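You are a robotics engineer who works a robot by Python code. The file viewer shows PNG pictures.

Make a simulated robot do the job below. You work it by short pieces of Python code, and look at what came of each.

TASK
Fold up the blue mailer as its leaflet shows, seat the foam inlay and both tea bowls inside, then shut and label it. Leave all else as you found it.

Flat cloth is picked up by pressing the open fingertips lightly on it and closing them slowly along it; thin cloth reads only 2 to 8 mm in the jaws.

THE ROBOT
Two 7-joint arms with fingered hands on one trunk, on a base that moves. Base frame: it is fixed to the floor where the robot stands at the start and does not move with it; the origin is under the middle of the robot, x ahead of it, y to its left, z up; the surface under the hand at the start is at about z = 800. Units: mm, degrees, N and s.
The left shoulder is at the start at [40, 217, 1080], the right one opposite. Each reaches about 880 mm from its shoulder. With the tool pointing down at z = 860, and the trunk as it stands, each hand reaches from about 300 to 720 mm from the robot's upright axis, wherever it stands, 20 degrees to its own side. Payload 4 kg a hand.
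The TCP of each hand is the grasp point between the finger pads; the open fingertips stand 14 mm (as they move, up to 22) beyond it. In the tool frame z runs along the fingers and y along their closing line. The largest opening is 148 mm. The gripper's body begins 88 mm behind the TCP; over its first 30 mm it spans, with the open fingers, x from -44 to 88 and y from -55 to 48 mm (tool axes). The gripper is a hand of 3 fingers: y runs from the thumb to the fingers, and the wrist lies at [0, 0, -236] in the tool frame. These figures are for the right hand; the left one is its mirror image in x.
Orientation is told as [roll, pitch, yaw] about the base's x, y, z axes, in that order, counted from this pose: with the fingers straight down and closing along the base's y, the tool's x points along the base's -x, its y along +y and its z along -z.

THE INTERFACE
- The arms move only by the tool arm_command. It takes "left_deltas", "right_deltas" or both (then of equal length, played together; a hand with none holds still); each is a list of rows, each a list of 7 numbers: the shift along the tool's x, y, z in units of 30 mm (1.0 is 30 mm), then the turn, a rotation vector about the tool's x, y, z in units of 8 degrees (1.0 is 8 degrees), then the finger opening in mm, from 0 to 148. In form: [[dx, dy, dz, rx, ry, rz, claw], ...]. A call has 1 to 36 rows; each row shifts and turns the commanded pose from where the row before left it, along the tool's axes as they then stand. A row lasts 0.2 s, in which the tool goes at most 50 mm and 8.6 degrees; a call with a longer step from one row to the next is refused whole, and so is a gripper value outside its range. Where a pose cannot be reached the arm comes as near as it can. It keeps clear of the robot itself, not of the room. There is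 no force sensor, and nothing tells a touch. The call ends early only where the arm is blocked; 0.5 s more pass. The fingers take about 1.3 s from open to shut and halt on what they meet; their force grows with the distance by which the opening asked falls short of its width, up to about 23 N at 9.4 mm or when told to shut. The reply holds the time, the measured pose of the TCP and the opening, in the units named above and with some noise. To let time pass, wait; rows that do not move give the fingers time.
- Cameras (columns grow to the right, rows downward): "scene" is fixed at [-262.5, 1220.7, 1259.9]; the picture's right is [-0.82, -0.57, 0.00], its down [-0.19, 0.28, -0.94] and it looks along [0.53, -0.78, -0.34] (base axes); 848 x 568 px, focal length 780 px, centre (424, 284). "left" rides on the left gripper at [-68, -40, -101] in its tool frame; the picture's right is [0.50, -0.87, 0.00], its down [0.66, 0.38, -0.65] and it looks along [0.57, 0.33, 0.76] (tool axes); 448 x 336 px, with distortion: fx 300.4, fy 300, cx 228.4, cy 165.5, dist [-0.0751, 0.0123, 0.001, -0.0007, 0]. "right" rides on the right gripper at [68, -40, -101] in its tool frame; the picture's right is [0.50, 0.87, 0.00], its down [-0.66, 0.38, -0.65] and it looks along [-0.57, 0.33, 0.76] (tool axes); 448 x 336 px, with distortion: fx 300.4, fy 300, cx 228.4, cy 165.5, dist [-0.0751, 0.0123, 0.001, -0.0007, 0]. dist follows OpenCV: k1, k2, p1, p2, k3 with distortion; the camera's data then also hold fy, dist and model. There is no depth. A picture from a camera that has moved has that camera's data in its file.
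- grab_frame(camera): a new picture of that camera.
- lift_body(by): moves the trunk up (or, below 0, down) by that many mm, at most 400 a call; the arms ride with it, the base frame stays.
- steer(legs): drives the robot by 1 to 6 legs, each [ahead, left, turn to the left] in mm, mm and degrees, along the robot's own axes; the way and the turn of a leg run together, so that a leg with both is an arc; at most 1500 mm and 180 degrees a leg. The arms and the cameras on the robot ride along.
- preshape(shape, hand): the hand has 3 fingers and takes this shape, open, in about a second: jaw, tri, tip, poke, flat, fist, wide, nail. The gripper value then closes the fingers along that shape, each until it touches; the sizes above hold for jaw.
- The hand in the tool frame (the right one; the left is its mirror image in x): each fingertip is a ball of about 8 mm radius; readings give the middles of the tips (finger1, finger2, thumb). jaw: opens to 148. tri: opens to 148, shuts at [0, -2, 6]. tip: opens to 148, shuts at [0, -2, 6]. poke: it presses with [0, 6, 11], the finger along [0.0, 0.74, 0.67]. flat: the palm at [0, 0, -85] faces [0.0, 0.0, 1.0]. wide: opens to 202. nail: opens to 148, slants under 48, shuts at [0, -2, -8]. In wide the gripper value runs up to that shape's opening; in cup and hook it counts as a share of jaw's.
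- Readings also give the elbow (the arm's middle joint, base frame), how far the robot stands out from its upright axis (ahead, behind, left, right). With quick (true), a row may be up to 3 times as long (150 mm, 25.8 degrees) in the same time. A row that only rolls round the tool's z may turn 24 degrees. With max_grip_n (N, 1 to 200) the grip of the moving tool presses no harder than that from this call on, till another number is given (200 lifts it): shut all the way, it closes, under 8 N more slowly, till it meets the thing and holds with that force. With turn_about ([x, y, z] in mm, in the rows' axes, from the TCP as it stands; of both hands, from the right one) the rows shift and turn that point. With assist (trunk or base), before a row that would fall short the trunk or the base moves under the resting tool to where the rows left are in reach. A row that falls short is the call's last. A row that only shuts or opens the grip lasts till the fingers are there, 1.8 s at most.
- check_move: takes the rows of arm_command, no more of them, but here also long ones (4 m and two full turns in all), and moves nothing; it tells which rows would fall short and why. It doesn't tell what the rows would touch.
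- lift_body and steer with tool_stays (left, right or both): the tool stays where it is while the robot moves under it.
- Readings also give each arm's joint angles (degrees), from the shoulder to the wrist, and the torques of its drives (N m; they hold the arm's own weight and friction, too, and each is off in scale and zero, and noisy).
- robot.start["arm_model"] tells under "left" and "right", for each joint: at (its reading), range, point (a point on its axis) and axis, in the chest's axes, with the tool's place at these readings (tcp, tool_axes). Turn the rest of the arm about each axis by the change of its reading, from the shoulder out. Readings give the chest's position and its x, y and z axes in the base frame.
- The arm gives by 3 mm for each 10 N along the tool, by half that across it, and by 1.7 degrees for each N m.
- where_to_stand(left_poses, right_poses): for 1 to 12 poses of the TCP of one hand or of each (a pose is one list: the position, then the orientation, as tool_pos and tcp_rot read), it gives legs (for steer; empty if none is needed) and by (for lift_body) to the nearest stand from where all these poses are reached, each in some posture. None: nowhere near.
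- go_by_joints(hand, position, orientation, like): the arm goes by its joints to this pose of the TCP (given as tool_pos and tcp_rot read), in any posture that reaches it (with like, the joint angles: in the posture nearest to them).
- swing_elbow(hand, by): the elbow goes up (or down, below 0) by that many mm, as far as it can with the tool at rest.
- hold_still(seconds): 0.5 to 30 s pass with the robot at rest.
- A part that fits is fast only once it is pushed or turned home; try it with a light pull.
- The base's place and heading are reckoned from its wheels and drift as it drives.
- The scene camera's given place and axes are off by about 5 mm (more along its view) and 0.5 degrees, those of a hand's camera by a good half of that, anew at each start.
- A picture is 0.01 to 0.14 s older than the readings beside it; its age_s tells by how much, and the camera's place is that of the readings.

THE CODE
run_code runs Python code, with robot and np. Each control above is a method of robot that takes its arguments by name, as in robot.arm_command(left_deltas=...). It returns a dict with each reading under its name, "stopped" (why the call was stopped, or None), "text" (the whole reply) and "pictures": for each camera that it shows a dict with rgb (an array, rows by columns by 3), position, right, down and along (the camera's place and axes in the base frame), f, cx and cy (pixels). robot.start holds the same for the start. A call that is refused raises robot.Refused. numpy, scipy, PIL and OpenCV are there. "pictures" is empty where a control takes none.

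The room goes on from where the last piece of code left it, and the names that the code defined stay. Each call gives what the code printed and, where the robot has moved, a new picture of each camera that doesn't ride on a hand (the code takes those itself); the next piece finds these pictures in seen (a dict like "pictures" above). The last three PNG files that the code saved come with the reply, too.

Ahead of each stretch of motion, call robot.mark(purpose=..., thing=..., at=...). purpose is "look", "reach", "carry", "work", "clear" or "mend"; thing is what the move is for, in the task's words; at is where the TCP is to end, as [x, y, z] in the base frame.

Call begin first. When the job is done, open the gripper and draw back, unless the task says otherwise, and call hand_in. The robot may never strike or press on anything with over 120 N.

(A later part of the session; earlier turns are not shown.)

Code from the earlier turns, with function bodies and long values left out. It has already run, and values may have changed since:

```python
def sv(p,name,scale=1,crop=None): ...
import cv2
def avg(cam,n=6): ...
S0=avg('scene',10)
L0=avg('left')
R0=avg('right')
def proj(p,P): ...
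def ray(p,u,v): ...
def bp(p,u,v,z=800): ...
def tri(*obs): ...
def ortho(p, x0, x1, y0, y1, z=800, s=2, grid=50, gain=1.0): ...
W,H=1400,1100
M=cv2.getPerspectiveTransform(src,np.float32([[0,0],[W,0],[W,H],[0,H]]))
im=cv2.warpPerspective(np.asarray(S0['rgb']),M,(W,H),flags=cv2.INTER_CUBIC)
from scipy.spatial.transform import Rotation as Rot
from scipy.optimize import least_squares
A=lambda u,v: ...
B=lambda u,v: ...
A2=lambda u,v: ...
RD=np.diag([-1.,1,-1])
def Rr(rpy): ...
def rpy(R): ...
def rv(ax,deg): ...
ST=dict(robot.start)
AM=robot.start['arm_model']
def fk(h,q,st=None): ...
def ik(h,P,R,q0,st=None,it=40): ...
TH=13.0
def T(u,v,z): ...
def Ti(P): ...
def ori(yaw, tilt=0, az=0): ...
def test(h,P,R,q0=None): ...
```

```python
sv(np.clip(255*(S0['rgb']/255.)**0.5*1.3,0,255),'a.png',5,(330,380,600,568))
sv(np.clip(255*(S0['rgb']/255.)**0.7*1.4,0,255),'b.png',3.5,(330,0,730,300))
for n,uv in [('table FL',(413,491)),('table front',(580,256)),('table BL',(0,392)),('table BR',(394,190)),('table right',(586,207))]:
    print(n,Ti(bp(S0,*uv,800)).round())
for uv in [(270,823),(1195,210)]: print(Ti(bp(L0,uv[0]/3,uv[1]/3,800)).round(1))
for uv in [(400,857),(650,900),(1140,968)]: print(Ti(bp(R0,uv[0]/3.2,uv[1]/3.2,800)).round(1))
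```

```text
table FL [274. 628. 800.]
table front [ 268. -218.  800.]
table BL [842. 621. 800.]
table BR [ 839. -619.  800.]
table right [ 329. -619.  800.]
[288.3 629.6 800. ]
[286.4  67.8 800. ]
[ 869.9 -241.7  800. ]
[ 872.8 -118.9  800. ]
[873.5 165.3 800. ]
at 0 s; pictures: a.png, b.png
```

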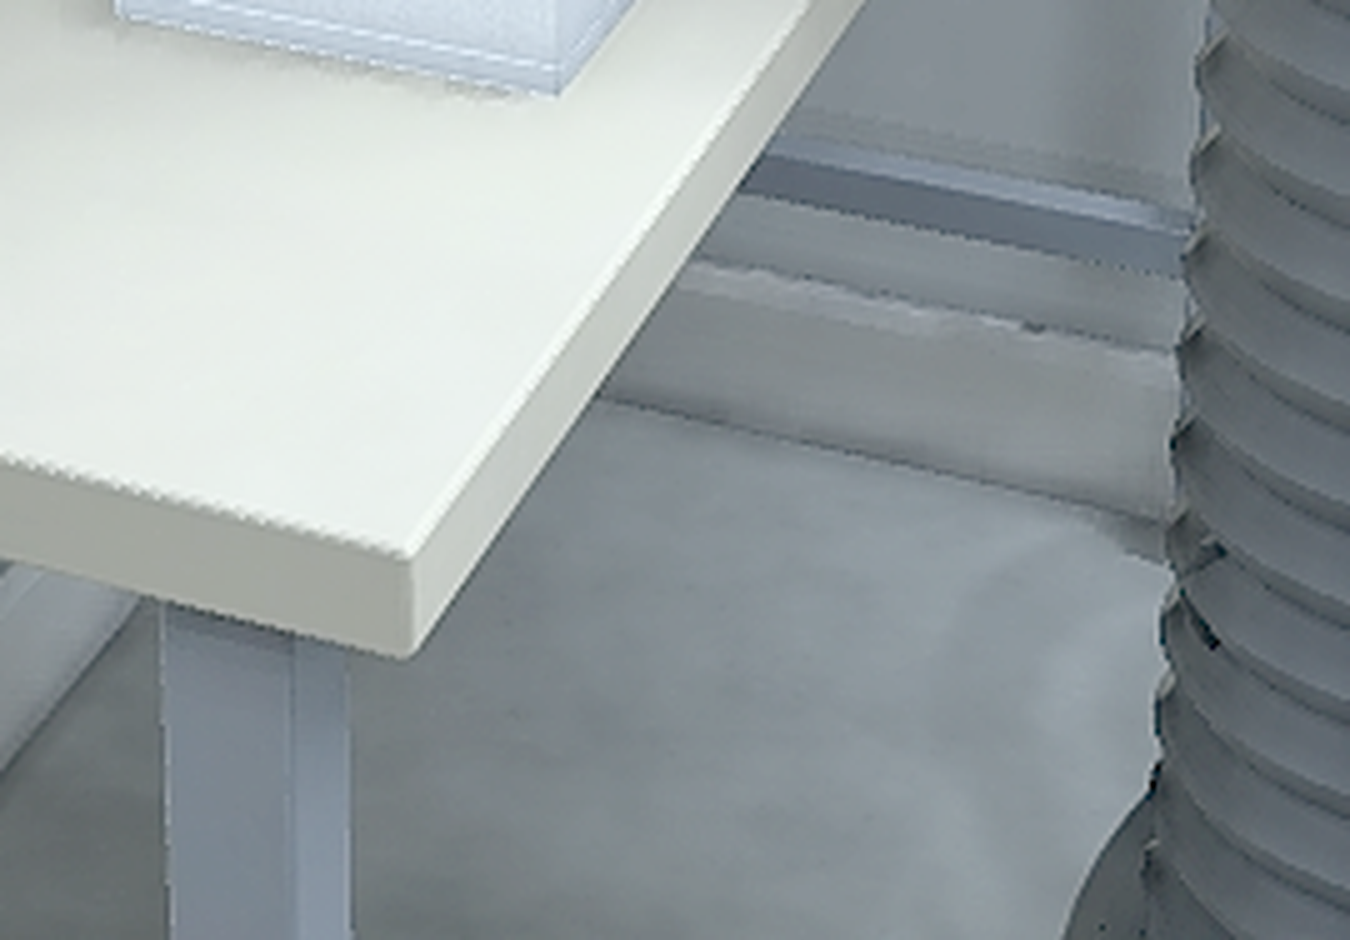

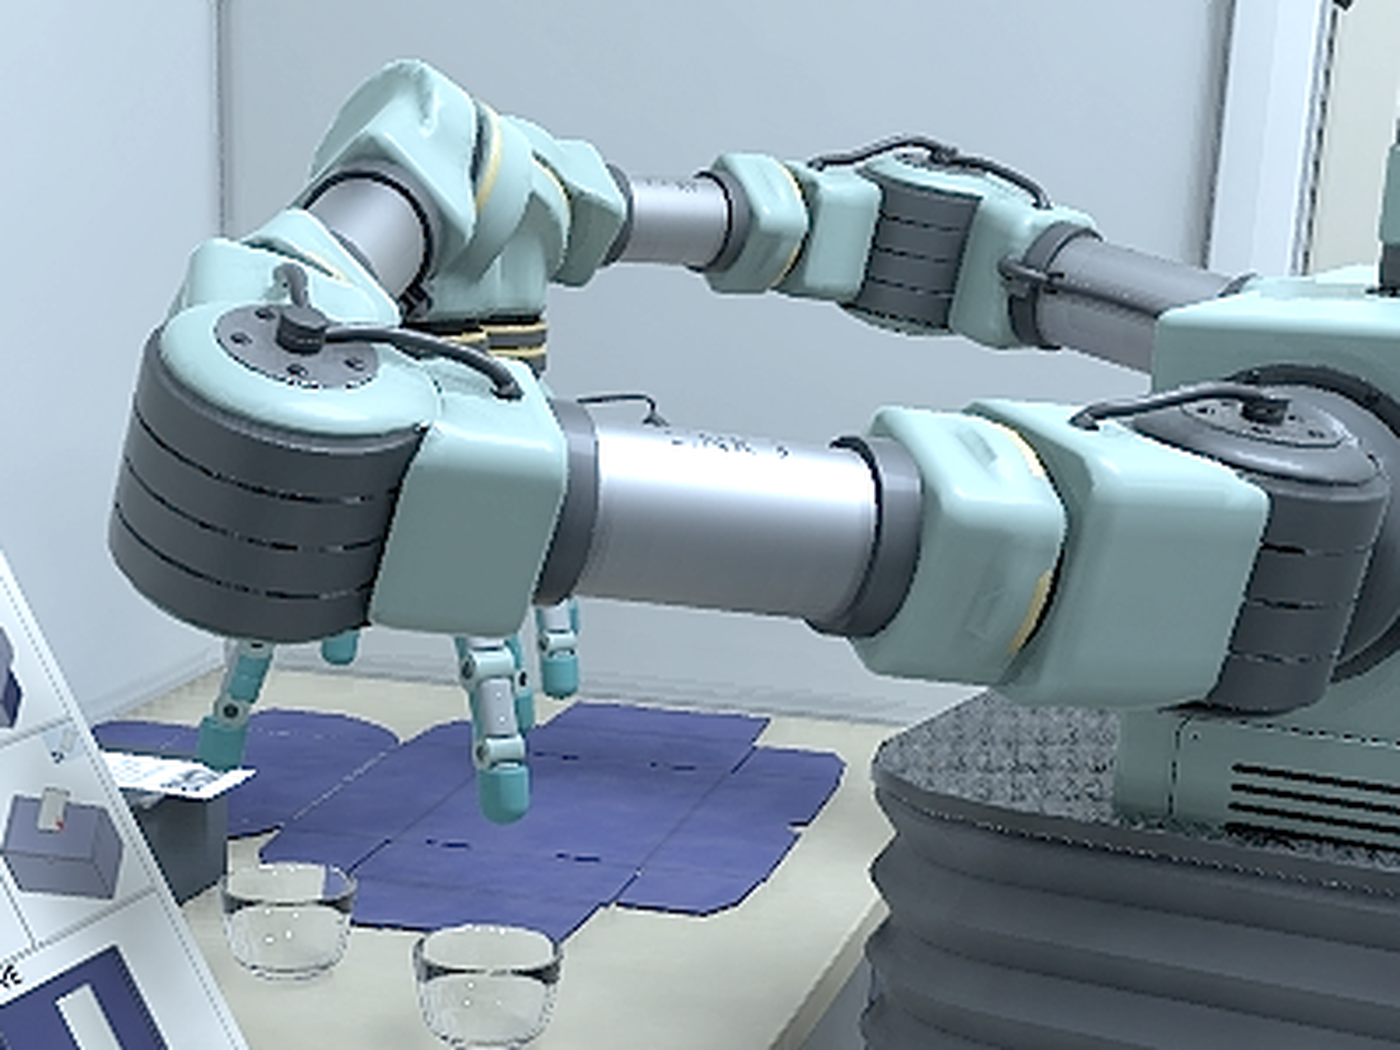

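```python
for uv in [(600,398),(1160,525)]: print('floor R',Ti(bp(S0,330+uv[0]/5,380+uv[1]/5,0)).round())
for uv in [(0,772),(145,600)]: print('floor back',Ti(bp(S0,330+uv[0]/5,380+uv[1]/5,0)).round())
# corner of the walls
d=ray(S0,330+222/3.5,100/3.5); 
for v in(-650,-700,-750,-800):
    p=Ti(S0['position']);dd=Ti(d); print((p+dd*(v-p[1])/dd[1]).round())
# scene camera calibration: shared points
A3=lambda u,v:(335+u/6,230+v/6)
pairs=[(A(390,305)[1:],B(467,528)),(A(578,332)[1:],B(522,349)),(A(348,212)[1:],B(945,700)),(A(268,258)[1:],B(1128,745)),
 (A3(443,479),(L0,405/3,249/3)),(A3(913,553),(L0,700/3,489/3)),(A3(641,873),(L0,385/3,712/3)),(A3(913,680),(L0,697/3,432/3)),((330+412/5,380+556/5),(L0,270/3,823/3))]
def adj(p,x):
    q=dict(p); Rm=Rot.from_rotvec(np.radians(x[:3])).as_matrix()
    for k in('right','down','along'): q[k]=Rm@p[k]
    q['position']=p['position']+x[3:6]; return q
def res(x):
    S=adj(S0,x); r=[]
    for a,b in pairs:
        X,e=tri((S,*a),b); r+=list((proj(S,X)-a)/1.0)+list((proj(b[0],X)-b[1:])/2)
    for a,b in [pairs[0],pairs[1]]: r.append((tri((S,*a),b)[0][2]-802)/3)
    return np.r_[r,x[:3]/0.5,x[3:]/6]
o=least_squares(res,np.zeros(6)); XS=o.x; print(XS.round(2)); S1=adj(S0,XS)
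for a,b in pairs:
    X,e=tri((S1,*a),b); print(Ti(X).round(1),np.round(e,1))
for uv in [(600,398),(1160,525)]: print('floor R',Ti(bp(S1,330+uv[0]/5,380+uv[1]/5,0)).round())
```

```text
floor R [ 677. -637.    0.]
floor R [ 343. -629.    0.]
floor back [ 844. -199.    0.]
floor back [ 840. -358.    0.]
[ 848. -650. 1207.]
[ 870. -700. 1206.]
[ 892. -750. 1204.]
[ 914. -800. 1203.]
[ 0.05 -0.32  0.34  4.51  2.68  1.74]
[ 651.8 -234.4  802. ] [0.6 0.6]
[ 578.6 -227.7  802.2] [0.7 0.7]
[608.4 -97.5 874.2] [0.3 0.3]
[610.8 -38.6 874.3] [0.4 0.4]
[452.8 244.8 834.9] [0.1 0.1]
[329.2 244.9 833.3] [0.5 0.5]
[328.6 434.3 834.5] [0.1 0.1]
[328.9 245.4 799.9] [0.1 0.1]
[288.3 628.2 800.6] [0.6 0.6]
floor R [ 704. -641.    0.]
floor R [ 367. -633.    0.]
at 0 s; pictures: none, as the robot has not moved
```

```python
CMD={h:[np.array(ST[h+'_tool_pos']),Rr([0,0,0]),148.0] for h in('left','right')}
LOG=[]
def upd(r):
    for k,v in r.items():
        if k not in('pictures','text'): ST[k]=v
def meas(h): return np.array(ST[h+'_tool_pos']),Rr(ST[h+'_tcp_rot'])
def tips(h):
    P,R=meas(h); return Ti(np.array([P+R@np.array(t) for t in ST[h+'_fingertips']]))
def show(hs=('left','right')):
    for h in hs:
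        P,R=meas(h); c=CMD[h]
        print(h,'uvz',Ti(P).round(1),'err',Ti(P-c[0]).round(1),'rot err',Ti(np.degrees(Rot.from_matrix(R@c[1].T).as_rotvec())).round(1),'w',ST[h+'_width'],'elbow',Ti(ST[h+'_elbow']).round())
        print('   q',ST[h+'_joint angles'],'tq',ST[h+'_joint torques']); print('   tips',tips(h).round(1).tolist())
def seg(a,b,n,ease=False):
    out=[]; w=Rot.from_matrix(b[1]@a[1].T).as_rotvec()
    for i in range(1,n+1):
        s=i/n
        if ease: s=0.5*s+0.5*(3*s*s-2*s**3)
        out.append([a[0]+(b[0]-a[0])*s,Rot.from_rotvec(w*s).as_matrix()@a[1],a[2]+(b[2]-a[2])*s])
    return out
def path(h,wps,start=None):
    # wps: (P,R,w,speed mm/row); None keeps the last
    a=list(start or CMD[h]); out=[]
    for wp in wps:
        P,R,w=[wp[i] if wp[i] is not None else a[i] for i in range(3)]; sp=wp[3] if len(wp)>3 else 32
        b=[np.array(P,float),R,float(w)]
        ang=np.degrees(Rot.from_matrix(R@a[1].T).magnitude())
        n=int(max(1,np.ceil(np.linalg.norm(b[0]-a[0])/sp),np.ceil(ang/min(7.5,max(3,sp*0.5))),np.ceil(abs(b[2]-a[2])/25)))
        s=seg(a,b,n)
        if abs(b[2]-a[2])/n<3.5:
            last=a[2]
            for x in s:
                if abs(x[2]-last)>=3.5 and abs(b[2]-x[2])>=3.5: last=x[2]
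                x[2]=last
            s[-1][2]=b[2]
        out+=s; a=b
    return out
def rows(a,ps):
    out=[]
    for b in ps:
        out.append([*(a[1].T@(b[0]-a[0])/30),*(np.degrees(Rot.from_matrix(a[1].T@b[1]).as_rotvec())/8),float(b[2])]); a=b
    return [[float(x) for x in r] for r in out]
def sim(h,ps,verbose=True):
    q=np.array(ST[h+'_joint angles']); E=[];Q=[];er=0
    for p in ps:
        q,e,el=ik(h,p[0],p[1],q); E.append(Ti(el)); Q.append(q); er=max(er,e)
    E=np.array(E);Q=np.array(Q)
    if verbose: print(h,len(ps),'rows; ik err',round(er,1),'elbow v',E[:,1].min().round(),E[:,1].max().round(),'z',E[:,2].min().round(),'end',E[-1].round(),'q',q.round())
    return er
def chk(L=None,R=None):
    for h,ps in(('left',L),('right',R)):
        if ps:
            sim(h,ps); k=int(np.ceil(len(ps)/36)); pp=ps[k-1::k]
            print('  ',robot.check_move(**{h+'_deltas':rows(CMD[h],pp)})['text'].split('\n')[0][:400])
def run(L=None,R=None,quiet=False,**kw):
    n=max(len(L or []),len(R or [])); P={}
    for h,ps in(('left',L),('right',R)):
        if ps: P[h]=list(ps)+[ps[-1]]*(n-len(ps))
    nc=int(np.ceil(n/36)); sz=int(np.ceil(n/nc))
    for i in range(0,n,sz):
        r=robot.arm_command(**{h+'_deltas':rows(CMD[h],ps[i:i+sz]) for h,ps in P.items()},**kw); upd(r); LOG.append(r['text'])
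        extra=[l for l in r['text'].split('\n') if not l.startswith(('left_','right_','t:','trunk travel','robot x','stands out','chest'))]
        if extra: print('>>',extra)
        if r['stopped']:
            print('STOPPED',r['stopped'])
            for h in P: CMD[h]=[*meas(h),CMD[h][2]]
            break
        for h,ps in P.items(): CMD[h]=list(ps[i:i+sz][-1])
    if not quiet: show(P.keys())
    return r
def mark(p,thing,at): robot.mark(purpose=p,thing=thing,at=[float(x) for x in at])
def pic(cam,n=3):
    p=avg(cam,n)
    return adj(p,XS) if cam=='scene' else p
def orthoT(p,u0,u1,v0,v1,z=802,s=2,grid=50,gain=1.5):
    q=dict(p)
    for k in('right','down','along','position'): q[k]=Ti(p[k])
    return ortho(q,u0,u1,v0,v1,z,s,grid,gain)
Pl=T(480,-380,985)
pr=path('right',[(Pl,ori(-13,12,180),148,32)])
chk(R=pr)
mark('reach','blue mailer',Pl)
r=run(R=pr); print(r['text'])
R1=pic('right'); sv(np.clip(R1['rgb']*1.5,0,255),'a.png',3); sv(orthoT(R1,300,900,-660,-40),'b.png')
```

```text
right 7 rows; ik err 0.0 elbow v -443.0 -399.0 z 1152.0 end [ 258. -443. 1193.] q [ 112.   30. -108.   64. -114.  131.   75.]
   every row is in reach
>> ["right joints allow a turn about the tool's z of: [120.0, -250.0]"]
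right uvz [ 480.4 -379.7  984.2] err [ 0.4  0.3 -0.8] rot err [-0.2  0.   0.1] w 148.2 elbow [ 253. -450. 1198.]
   q [112.2, 30.9, -107.6, 66.4, -113.6, 130.3, 76.3] tq [20.27, -2.7, 6.89, -1.01, 0.21, 0.44, -0.3]
   tips [[420.5, -323.9, 990.7], [556.3, -355.7, 962.8], [461.3, -460.1, 982.8]]
t: 2.9
left_tool_pos: [374.6, 254.3, 967.7]
left_tcp_rot: [0.0, 0.2, 0.1]
left_width: 148.0
left_shape: jaw
left_fingertips: [[-71.2, 40.8, 5.1], [71.1, 41.9, 5.9], [0.2, -82.9, 6.0]]
left_joint angles: [100.8, 55.7, -76.7, 125.8, -119.4, 131.0, -64.6]
left_joint torques: [13.23, -0.48, 7.01, -0.8, 0.2, -0.11, -0.03]
left_elbow: [264.5, 501.2, 1130.4]
right_tool_pos: [553.5, -261.9, 984.2]
right_tcp_rot: [-2.9, 11.7, -0.2]
right_width: 148.2
right_shape: jaw
right_fingertips: [[70.9, 41.0, 6.0], [-71.3, 41.0, 5.0], [-0.1, -82.5, 5.6]]
right_joint angles: [112.2, 30.9, -107.6, 66.4, -113.6, 130.3, 76.3]
right_joint torques: [20.27, -2.7, 6.89, -1.01, 0.21, 0.44, -0.3]
right_elbow: [347.4, -381.2, 1197.5]
right joints allow a turn about the tool's z of: [120.0, -250.0]
trunk travel left (down, up): [-250.0, 256.0]
robot x, y, heading: [-1.8, -1.5, 0.1]
stands out: [653.0, 276.0, 571.0, 455.0]
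chest position: [4.1, -0.2, 1079.7]
chest axes: [[1.0, 0.0, -0.0045], [0.0, 1.0, -0.0004], [0.0045, 0.0004, 1.0]]
at 3 s; pictures: scene, a.png, b.png
```

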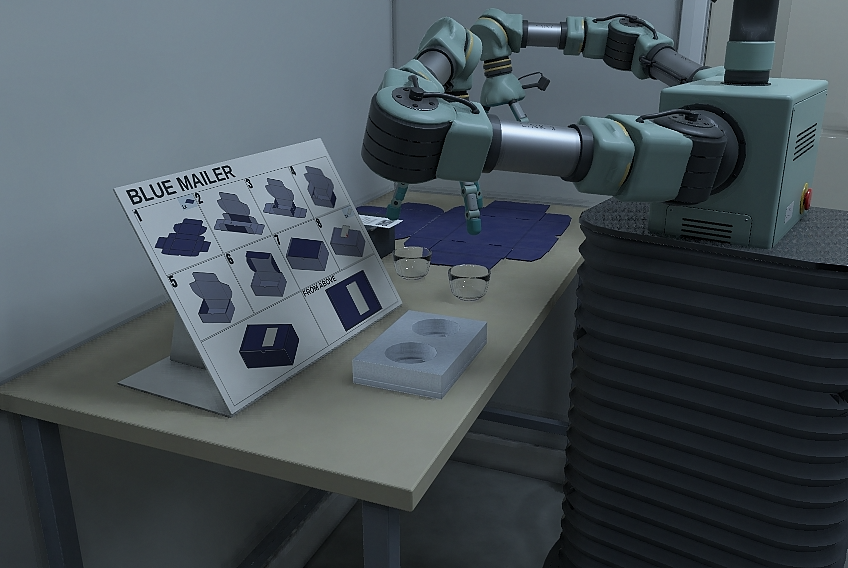

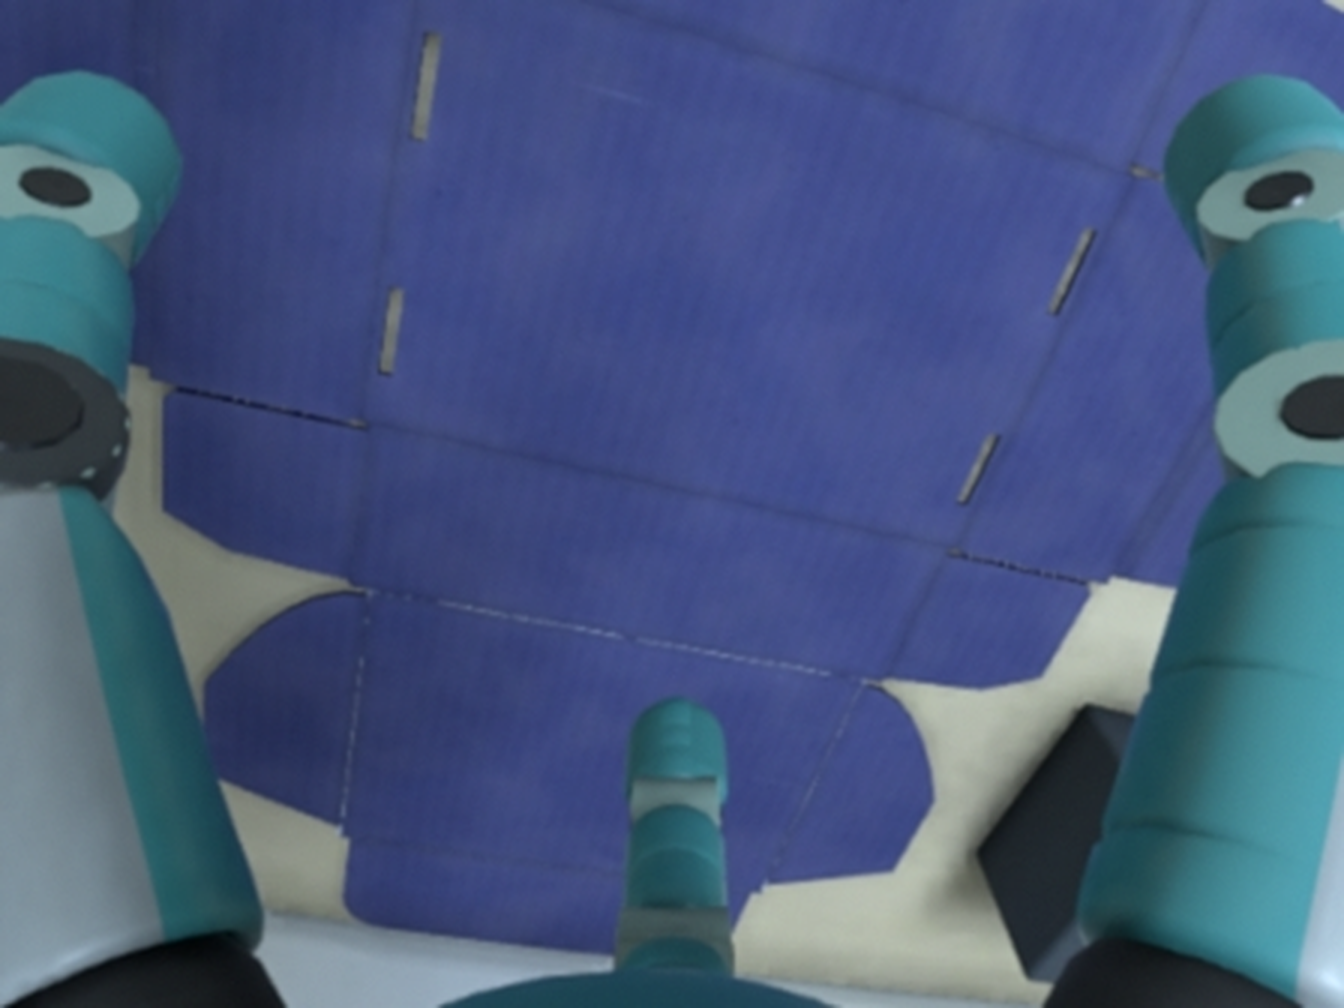

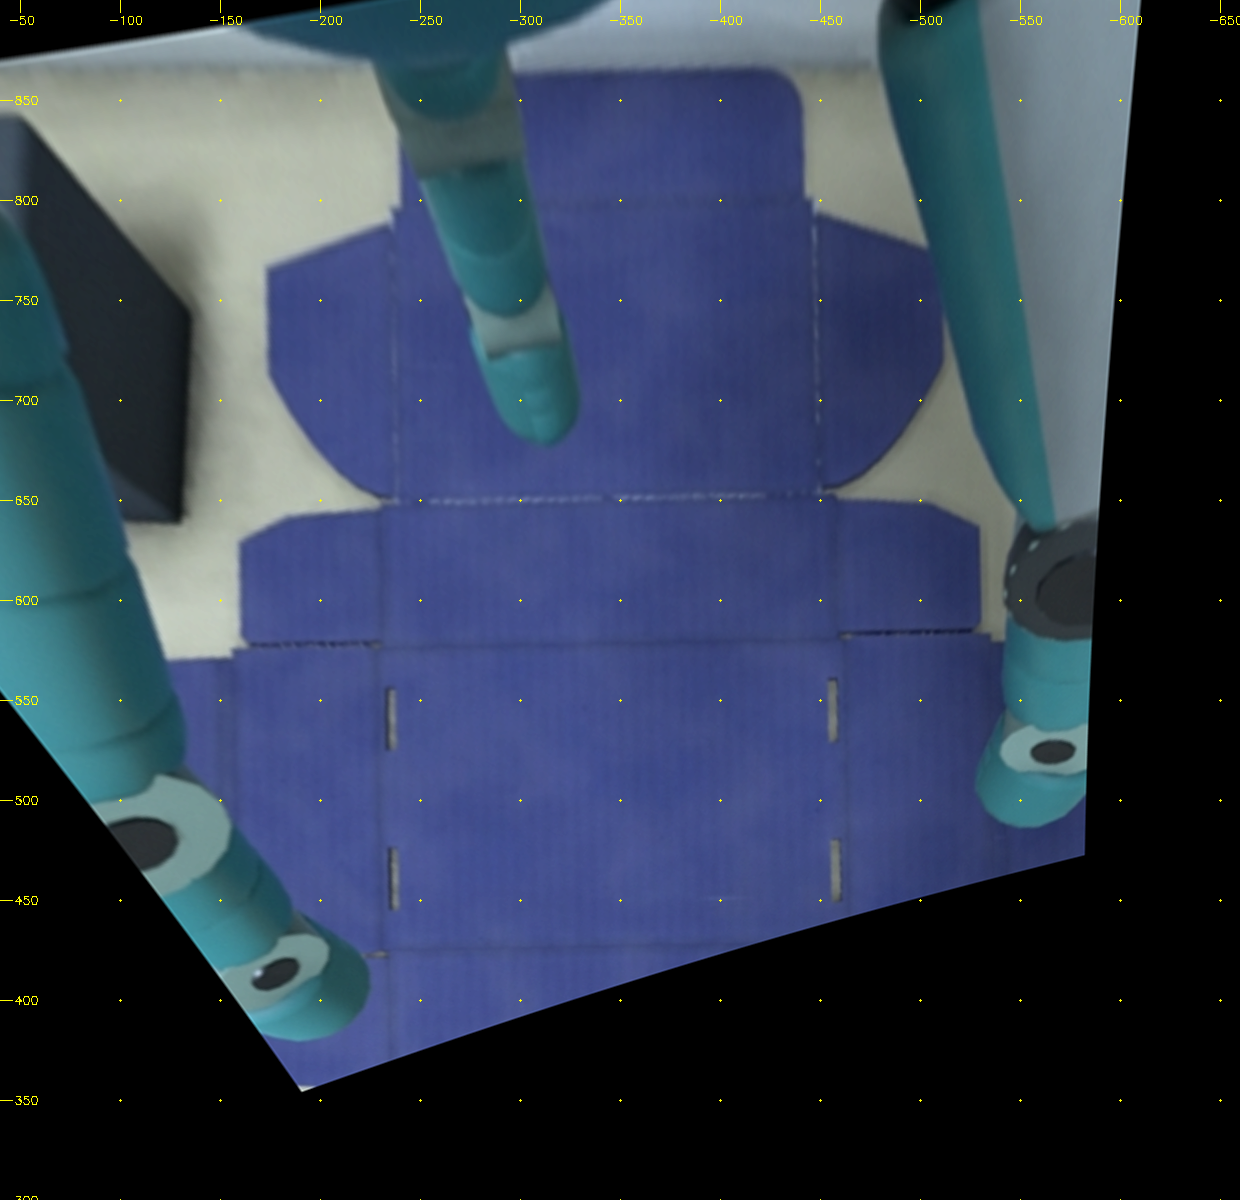

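```python
BX=[502.5,-346.5,1.1]   # box centre u,v and its turn in the table frame
def Bx(a,b,z):
    c,s=np.cos(np.radians(BX[2])),np.sin(np.radians(BX[2])); return T(BX[0]+a*c-b*s,BX[1]+a*s+b*c,800+z)
def Bi(P):
    q=Ti(P)-[BX[0],BX[1],800]; c,s=np.cos(np.radians(BX[2])),np.sin(np.radians(BX[2])); return np.stack([q[...,0]*c+q[...,1]*s,-q[...,0]*s+q[...,1]*c,q[...,2]],-1)
def ob(yaw,tilt=0,az=0): return ori(yaw+BX[2],tilt,az+BX[2])
mark('reach','blue mailer front wall',Bx(-130,75,70))
r=robot.preshape(shape='nail',hand='left'); upd(r); print(ST['left_fingertips'],ST['left_width'])
pl=path('left',[(T(400,-80,950),ori(-55,5,0),90,34),(Bx(-130,75,70),ob(-90,12,0),40,30)])
pr=path('right',[(Bx(22,-65,70),ob(45),55,18),(Bx(22,-65,24),ob(60),36,12)])
chk(pl,pr)
r=run(pl,pr)
print(ST['left_fingertips'],ST['right_fingertips'])
L2=pic('left');R2=pic('right');S2=pic('scene')
sv(np.clip(L2['rgb']*1.5,0,255),'a.png',3); sv(np.clip(R2['rgb']*1.5,0,255),'b.png',2);sv(np.clip(S2['rgb']*1.8,0,255),'c.png',5,(400,110,620,300))
```

```text
[[-71.2, 40.8, 5.1], [71.1, 41.9, 5.9], [0.2, -82.9, 6.0]] 148.0
left 16 rows; ik err 0.0 elbow v -4.0 401.0 z 1121.0 end [ 388.   -4. 1121.] q [  97.  -16.  -94.   81. -128.  108. -103.]
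   every row is in reach
right 13 rows; ik err 0.2 elbow v -472.0 -446.0 z 1100.0 end [ 256. -472. 1100.] q [  95.   35. -104.   68. -111.   97.   18.]
   every row is in reach
>> ["left joints allow a turn about the tool's z of: [70.0, -290.0]", "right joints allow a turn about the tool's z of: [160.0, -190.0]"]
left uvz [ 368.9 -275.7  871.5] err [-2.1 -1.7  1.5] rot err [ 0.  -0.1 -0.1] w 38.8 elbow [ 388.   -4. 1125.]
   q [98.2, -16.4, -94.0, 82.5, -127.6, 108.6, -102.0] tq [17.49, 2.72, 8.15, -0.06, 0.11, -0.09, -0.03]
   tips [[381.9, -300.3, 882.4], [380.8, -251.0, 882.3], [339.7, -276.9, 873.7]]
right uvz [ 524.5 -413.   823.1] err [-1.2 -1.9 -0.9] rot err [ 0.2  0.1 -0.1] w 34.5 elbow [ 253. -476. 1104.]
   q [95.7, 35.8, -104.6, 69.9, -111.4, 97.3, 19.2] tq [20.64, -2.0, 7.49, 0.39, 0.1, 0.36, -0.28]
   tips [[502.2, -426.5, 817.5], [524.7, -386.7, 817.7], [547.1, -425.7, 816.9]]
[[-24.9, 14.5, -8.0], [24.4, 14.3, -8.0], [-0.7, -28.1, -8.3]] [[22.7, 13.0, 5.6], [-23.0, 12.6, 5.5], [0.2, -25.9, 6.1]]
at 8 s; pictures: scene, a.png, b.png, c.png
```

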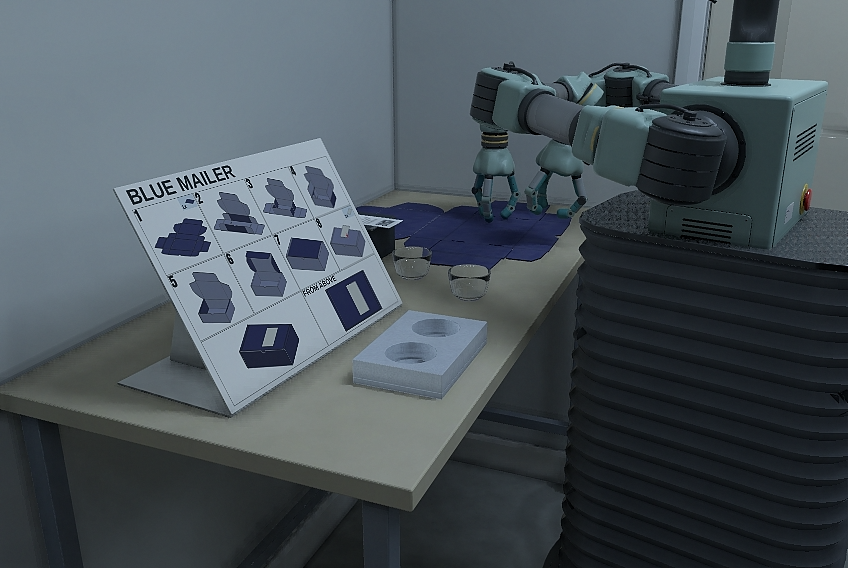

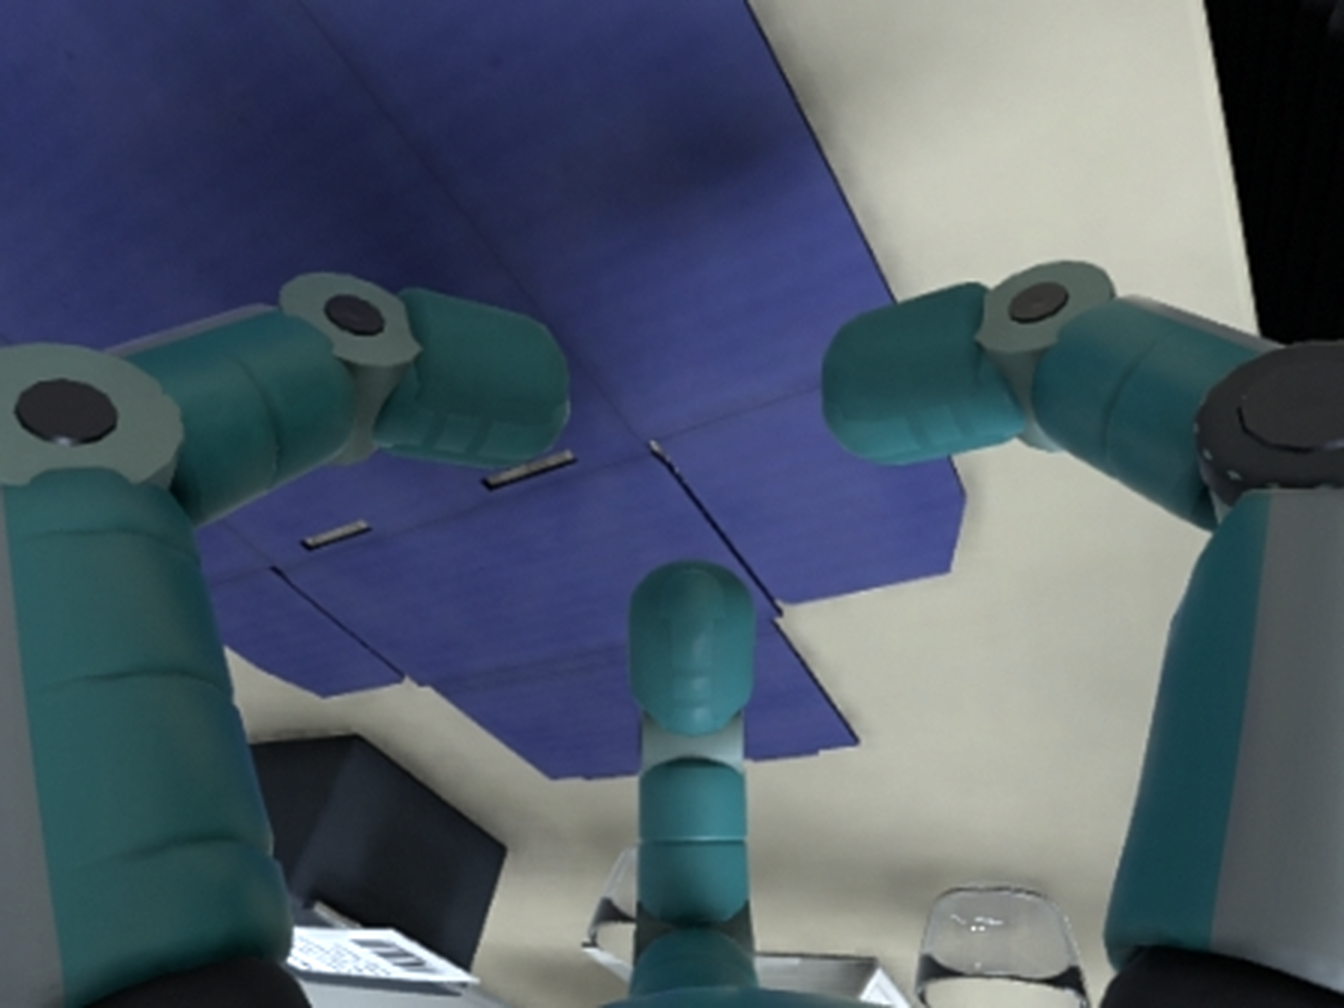

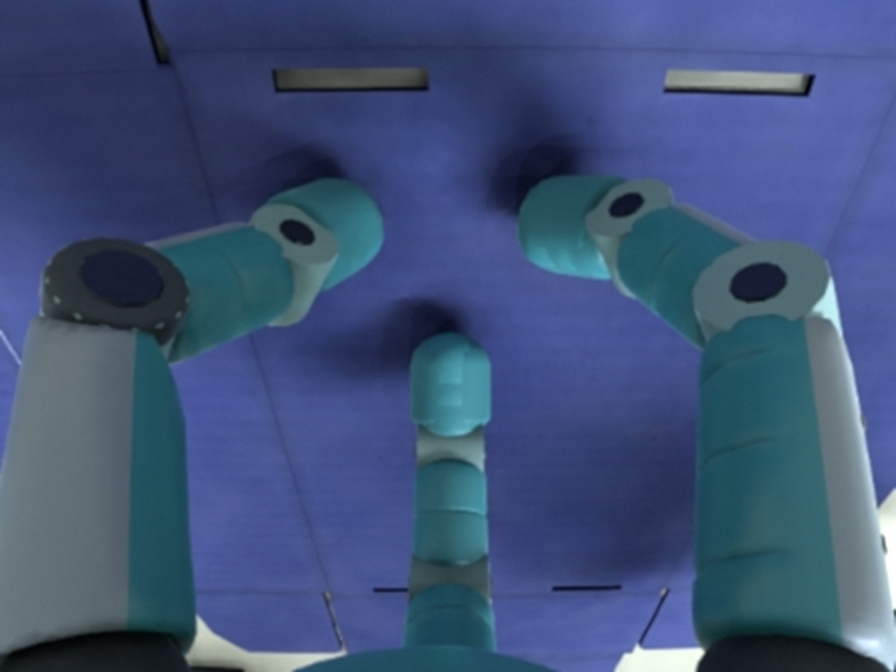

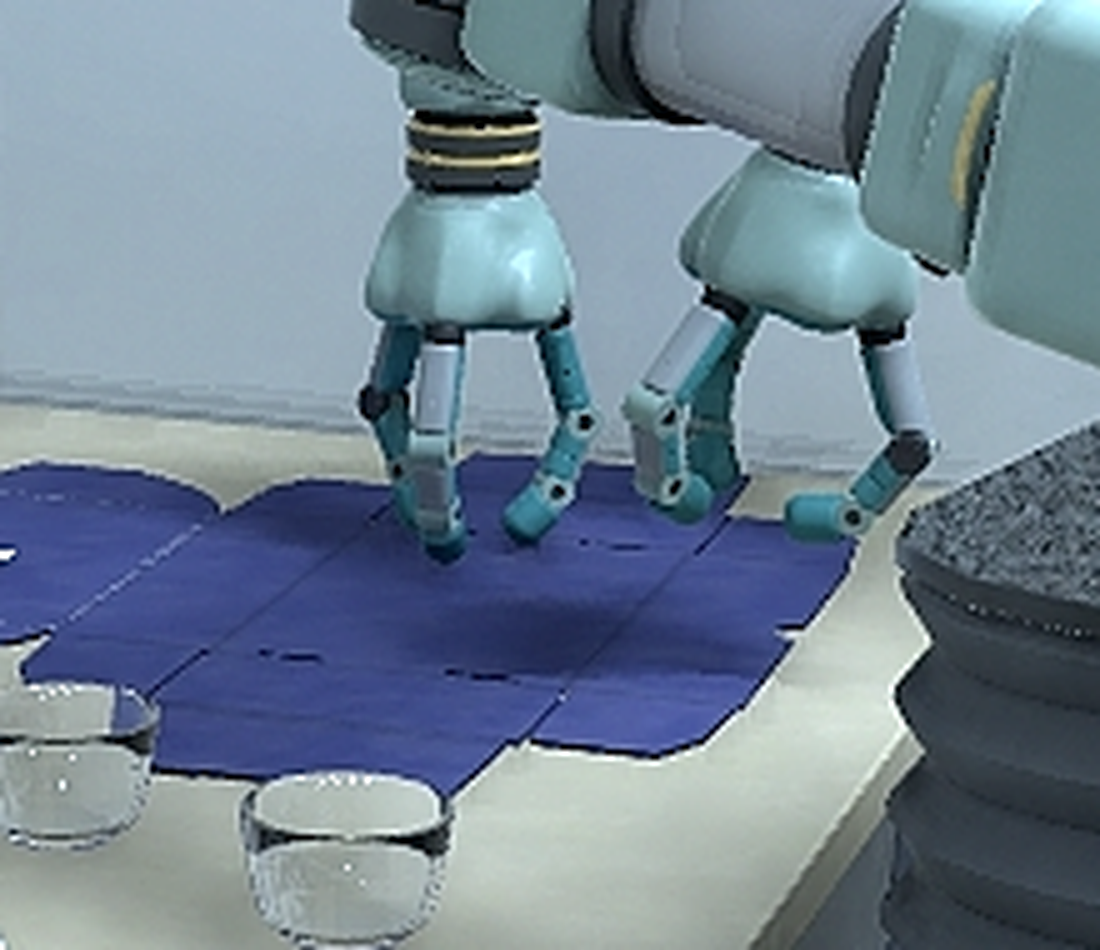

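```python
# model of the blank; angles in degrees
DA,DB=76.5,116.0
def model(F=0,K=0,lid=0,tuck=0,dust=(0,0),ears=(0,0,0,0),side=(0,0),top=(0,0),inner=(0,0),z0=2.0):
    # returns polygons in the box frame. ears: FL,FR,BL,BR ; pairs: left,right
    pol={}
    def hinge(p,ax,ang):
        Rm=rv(ax,ang); p=np.array(p,float); return lambda X:(np.asarray(X,float)-p)@Rm.T+p
    def P(l): return np.array([[a,b,z0] for a,b in l],float)
    pol['base']=P([(-DA,-DB),(DA,-DB),(DA,DB),(-DA,DB)])
    hF=hinge([-DA,0,z0],[0,1,0],F); hK=hinge([DA,0,z0],[0,-1,0],K); hL=hinge([DA+72,0,z0],[0,-1,0],lid); hT=hinge([DA+218,0,z0],[0,-1,0],tuck)
    pol['front']=hF(P([(-DA,-113.5),(-DA-72,-113.5),(-DA-72,113.5),(-DA,113.5)]))
    pol['back']=hK(P([(DA,-113.5),(DA+72,-113.5),(DA+72,113.5),(DA,113.5)]))
    pol['lid']=hK(hL(P([(DA+72,-105.5),(DA+218,-105.5),(DA+218,105.5),(DA+72,105.5)])))
    pol['tuck']=hK(hL(hT(P([(DA+218,-101),(DA+272,-101),(DA+286,-87),(DA+286,87),(DA+272,101),(DA+218,101)]))))
    for i,s in enumerate((1,-1)):
        for a in(-39.5,39.5): pol[f'slot{i}{a}']=P([(a-15.5,s*108),(a+15.5,s*108),(a+15.5,s*113),(a-15.5,s*113)])
        ear=[(2,113.5),(2,185.5),(54,185.5),(66,162),(69,113.5)]
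        pol[f'earF{i}']=hF(hinge([0,s*113.5,z0],[s,0,0],ears[i])(P([(-DA-a,s*b) for a,b in ear])))
        pol[f'earB{i}']=hK(hinge([0,s*113.5,z0],[s,0,0],ears[2+i])(P([(DA+a,s*b) for a,b in ear])))
        pol[f'dust{i}']=hK(hL(hinge([0,s*105.5,z0],[s,0,0],dust[i])(P([(DA+72+a,s*b) for a,b in[(3,105.5),(5,118),(16,134),(38,154),(66,168.5),(119,168.5),(141,105.5)]]))))
        hS=hinge([0,s*DB,z0],[s,0,0],side[i]); h2=hinge([0,s*189,z0],[s,0,0],top[i]); h3=hinge([0,s*195,z0],[s,0,0],inner[i])
        pol[f'out{i}']=hS(P([(-DA,s*DB),(DA,s*DB),(DA,s*189),(-DA,s*189)]))
        pol[f'in{i}']=hS(h2(h3(P([(a,s*b) for a,b in[(-72,195),(72,195),(72,265),(54,265),(54,267.5),(25,267.5),(25,265),(-25,265),(-25,267.5),(-54,267.5),(-54,265),(-72,265)]]))))
    return pol
def over(p,pol,scale=3,crop=None,gain=1.5,pts=[],only=None,col=(255,255,0)):
    im=np.clip(np.asarray(p['rgb'])*gain,0,255).astype(np.uint8)
    x0,y0=(crop[:2] if crop else (0,0))
    if crop: im=im[crop[1]:crop[3],crop[0]:crop[2]]
    im=cv2.resize(im,None,fx=scale,fy=scale,interpolation=cv2.INTER_CUBIC)
    for k,g in pol.items():
        if only and not k.startswith(only): continue
        for a,b in zip(g,np.roll(g,-1,0)):
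            n=int(np.linalg.norm(b-a)/3)+2
            U=proj(p,np.array([Bx(*(a+(b-a)*s)) for s in np.linspace(0,1,n)]))
            for u in (U-[x0,y0])*scale:
                if np.abs(u).max()<5000: cv2.circle(im,(int(u[0]),int(u[1])),1,col,-1)
    for P in pts:
        u=(proj(p,P)-[x0,y0])*scale
        if np.abs(u).max()<5000: cv2.drawMarker(im,(int(u[0]),int(u[1])),(255,0,0),0,14,2)
    return im
def tipsB(h):
    P,R=meas(h); return [P+R@np.array(t) for t in ST[h+'_fingertips']]
sv(over(L2,model(),pts=tipsB('left')),'a.png'); sv(over(R2,model(),pts=tipsB('right')),'b.png'); sv(over(pic('scene'),model(),5,(340,150,620,300),1.8,pts=tipsB('left')+tipsB('right')),'c.png')
```

```text
at 8 s; pictures: a.png, b.png, c.png
```

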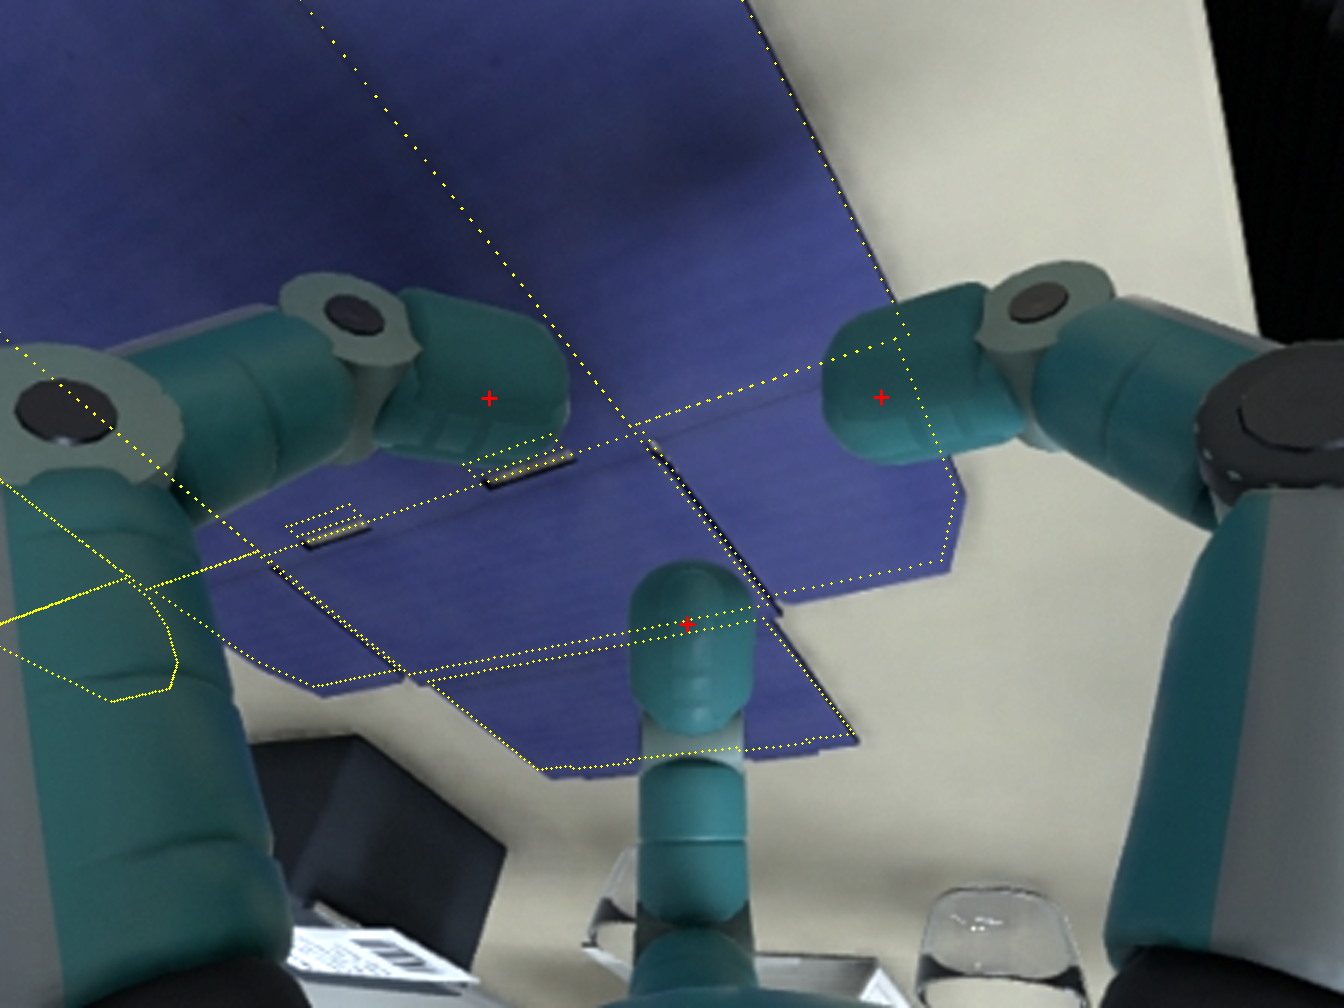

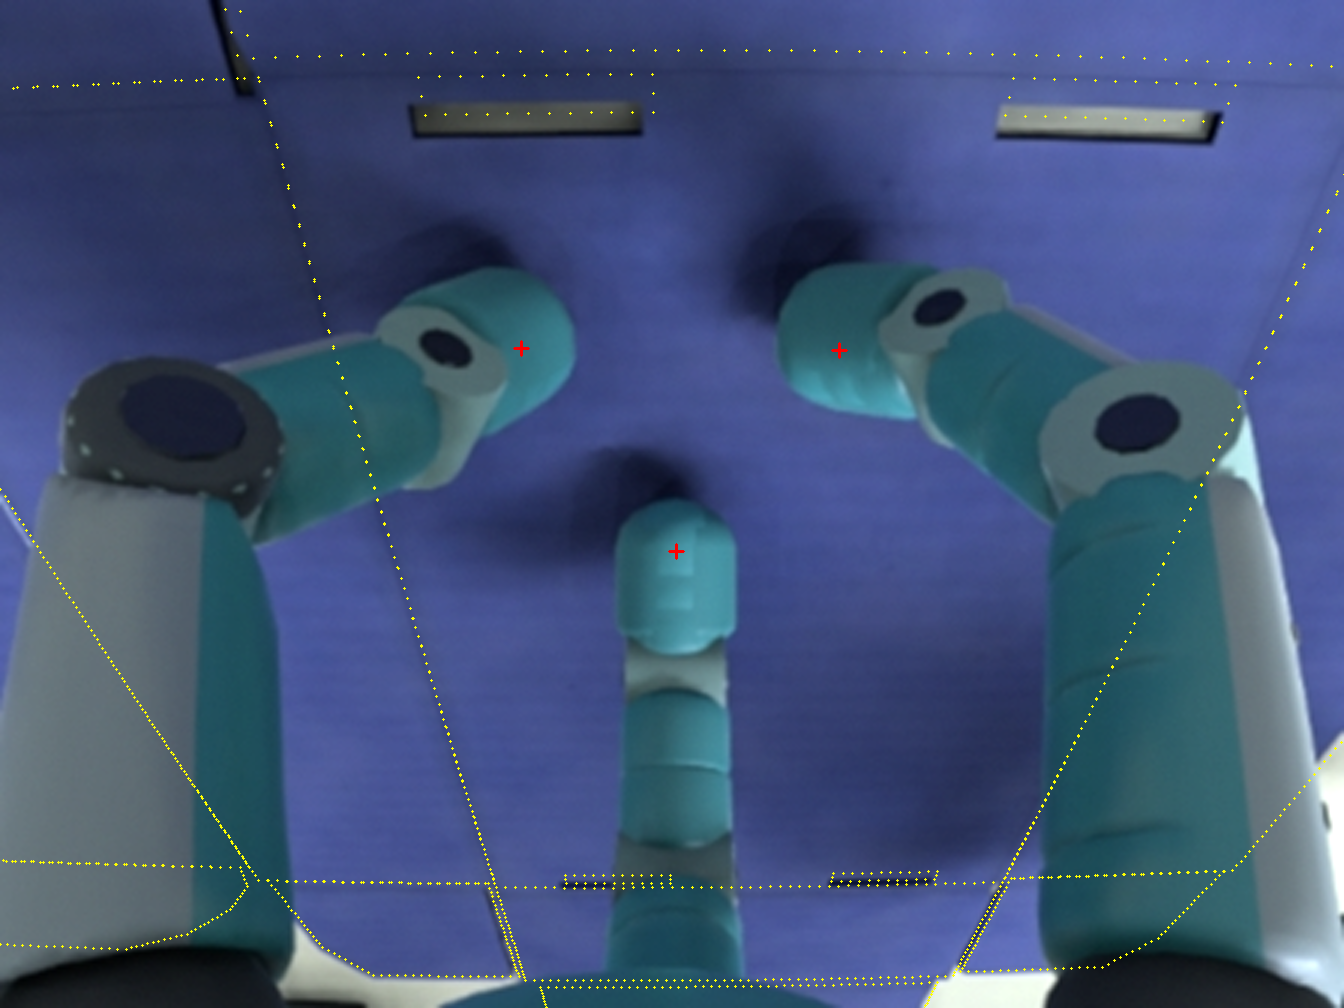

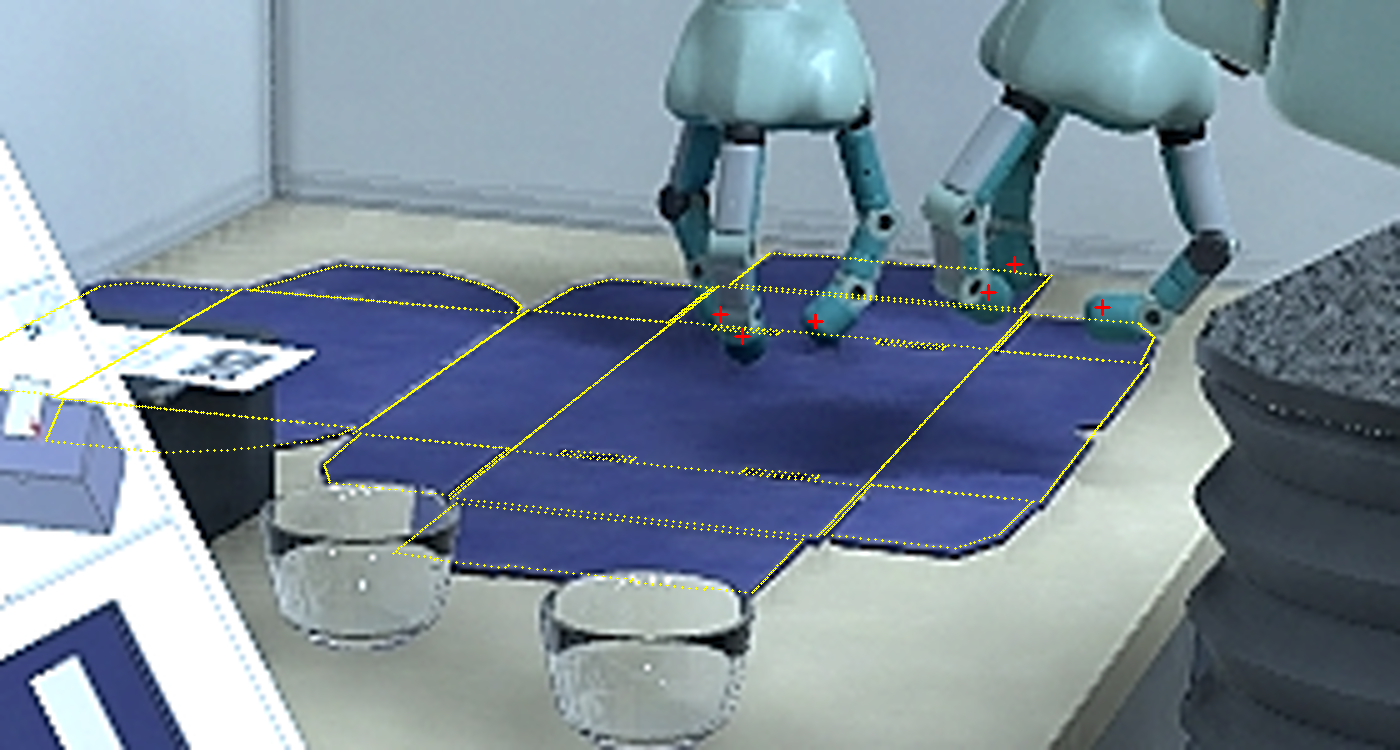

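```python
BX=[501.5,-344.5,1.1]
def tipT(f,w,shape='nail'):
    r=8+w/2; z=-8 if shape=='nail' else 6
    return np.array([r*np.cos(np.radians(f)),r*np.sin(np.radians(f)),z])
def at(Pt,R,f,w,sp=10,shape='nail'): return (Pt-R@tipT(f,w,shape),R,w,sp)
Rl=ob(-90,5,0)
pl=path('left',[at(Bx(-167,72,22),Rl,-90,40,14),at(Bx(-167,72,9),Rl,-90,40,5)])
pr=path('right',[(CMD['right'][0]+[0,0,-8],None,None,3)])
mark('reach','blue mailer front wall',pl[-1][0])
r=run(pl,pr)
print(ST['left_fingertips'],ST['right_fingertips'])
L3=pic('left');S3=pic('scene')
sv(over(L3,model(),pts=tipsB('left')),'a.png'); sv(over(S3,{},7,(440,160,620,290),1.8,pts=tipsB('left')+tipsB('right')),'c.png')
```

```text
>> ["left joints allow a turn about the tool's z of: [70.0, -290.0]", "right joints allow a turn about the tool's z of: [160.0, -190.0]"]
left uvz [ 359.1 -275.   805.4] err [-2.6  0.1  1.9] rot err [ 0.2  0.1 -0.1] w 38.8 elbow [ 393.   -2. 1070.]
   q [89.5, -16.0, -96.4, 79.0, -126.3, 103.1, -102.8] tq [16.32, 0.2, 7.44, 0.41, 0.08, -0.2, -0.02]
   tips [[373.3, -299.7, 814.5], [372.3, -250.4, 814.7], [330.4, -276.3, 811.3]]
right uvz [ 524.5 -411.4  818.1] err [-1.3 -0.4  2.1] rot err [ 0.   0.1 -0.1] w 35.7 elbow [ 253. -476. 1097.]
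   q [95.0, 35.7, -104.5, 69.7, -111.5, 96.7, 19.5] tq [18.73, -2.73, 6.17, 0.08, 0.22, 0.06, -0.43]
   tips [[502.1, -425.0, 812.5], [524.3, -385.9, 812.3], [547.0, -424.2, 812.0]]
[[-24.9, 14.5, -8.0], [24.4, 14.3, -8.0], [-0.7, -28.1, -8.3]] [[22.7, 13.0, 5.6], [-22.2, 12.5, 5.8], [0.2, -25.9, 6.1]]
at 10 s; pictures: scene, a.png, c.png
```

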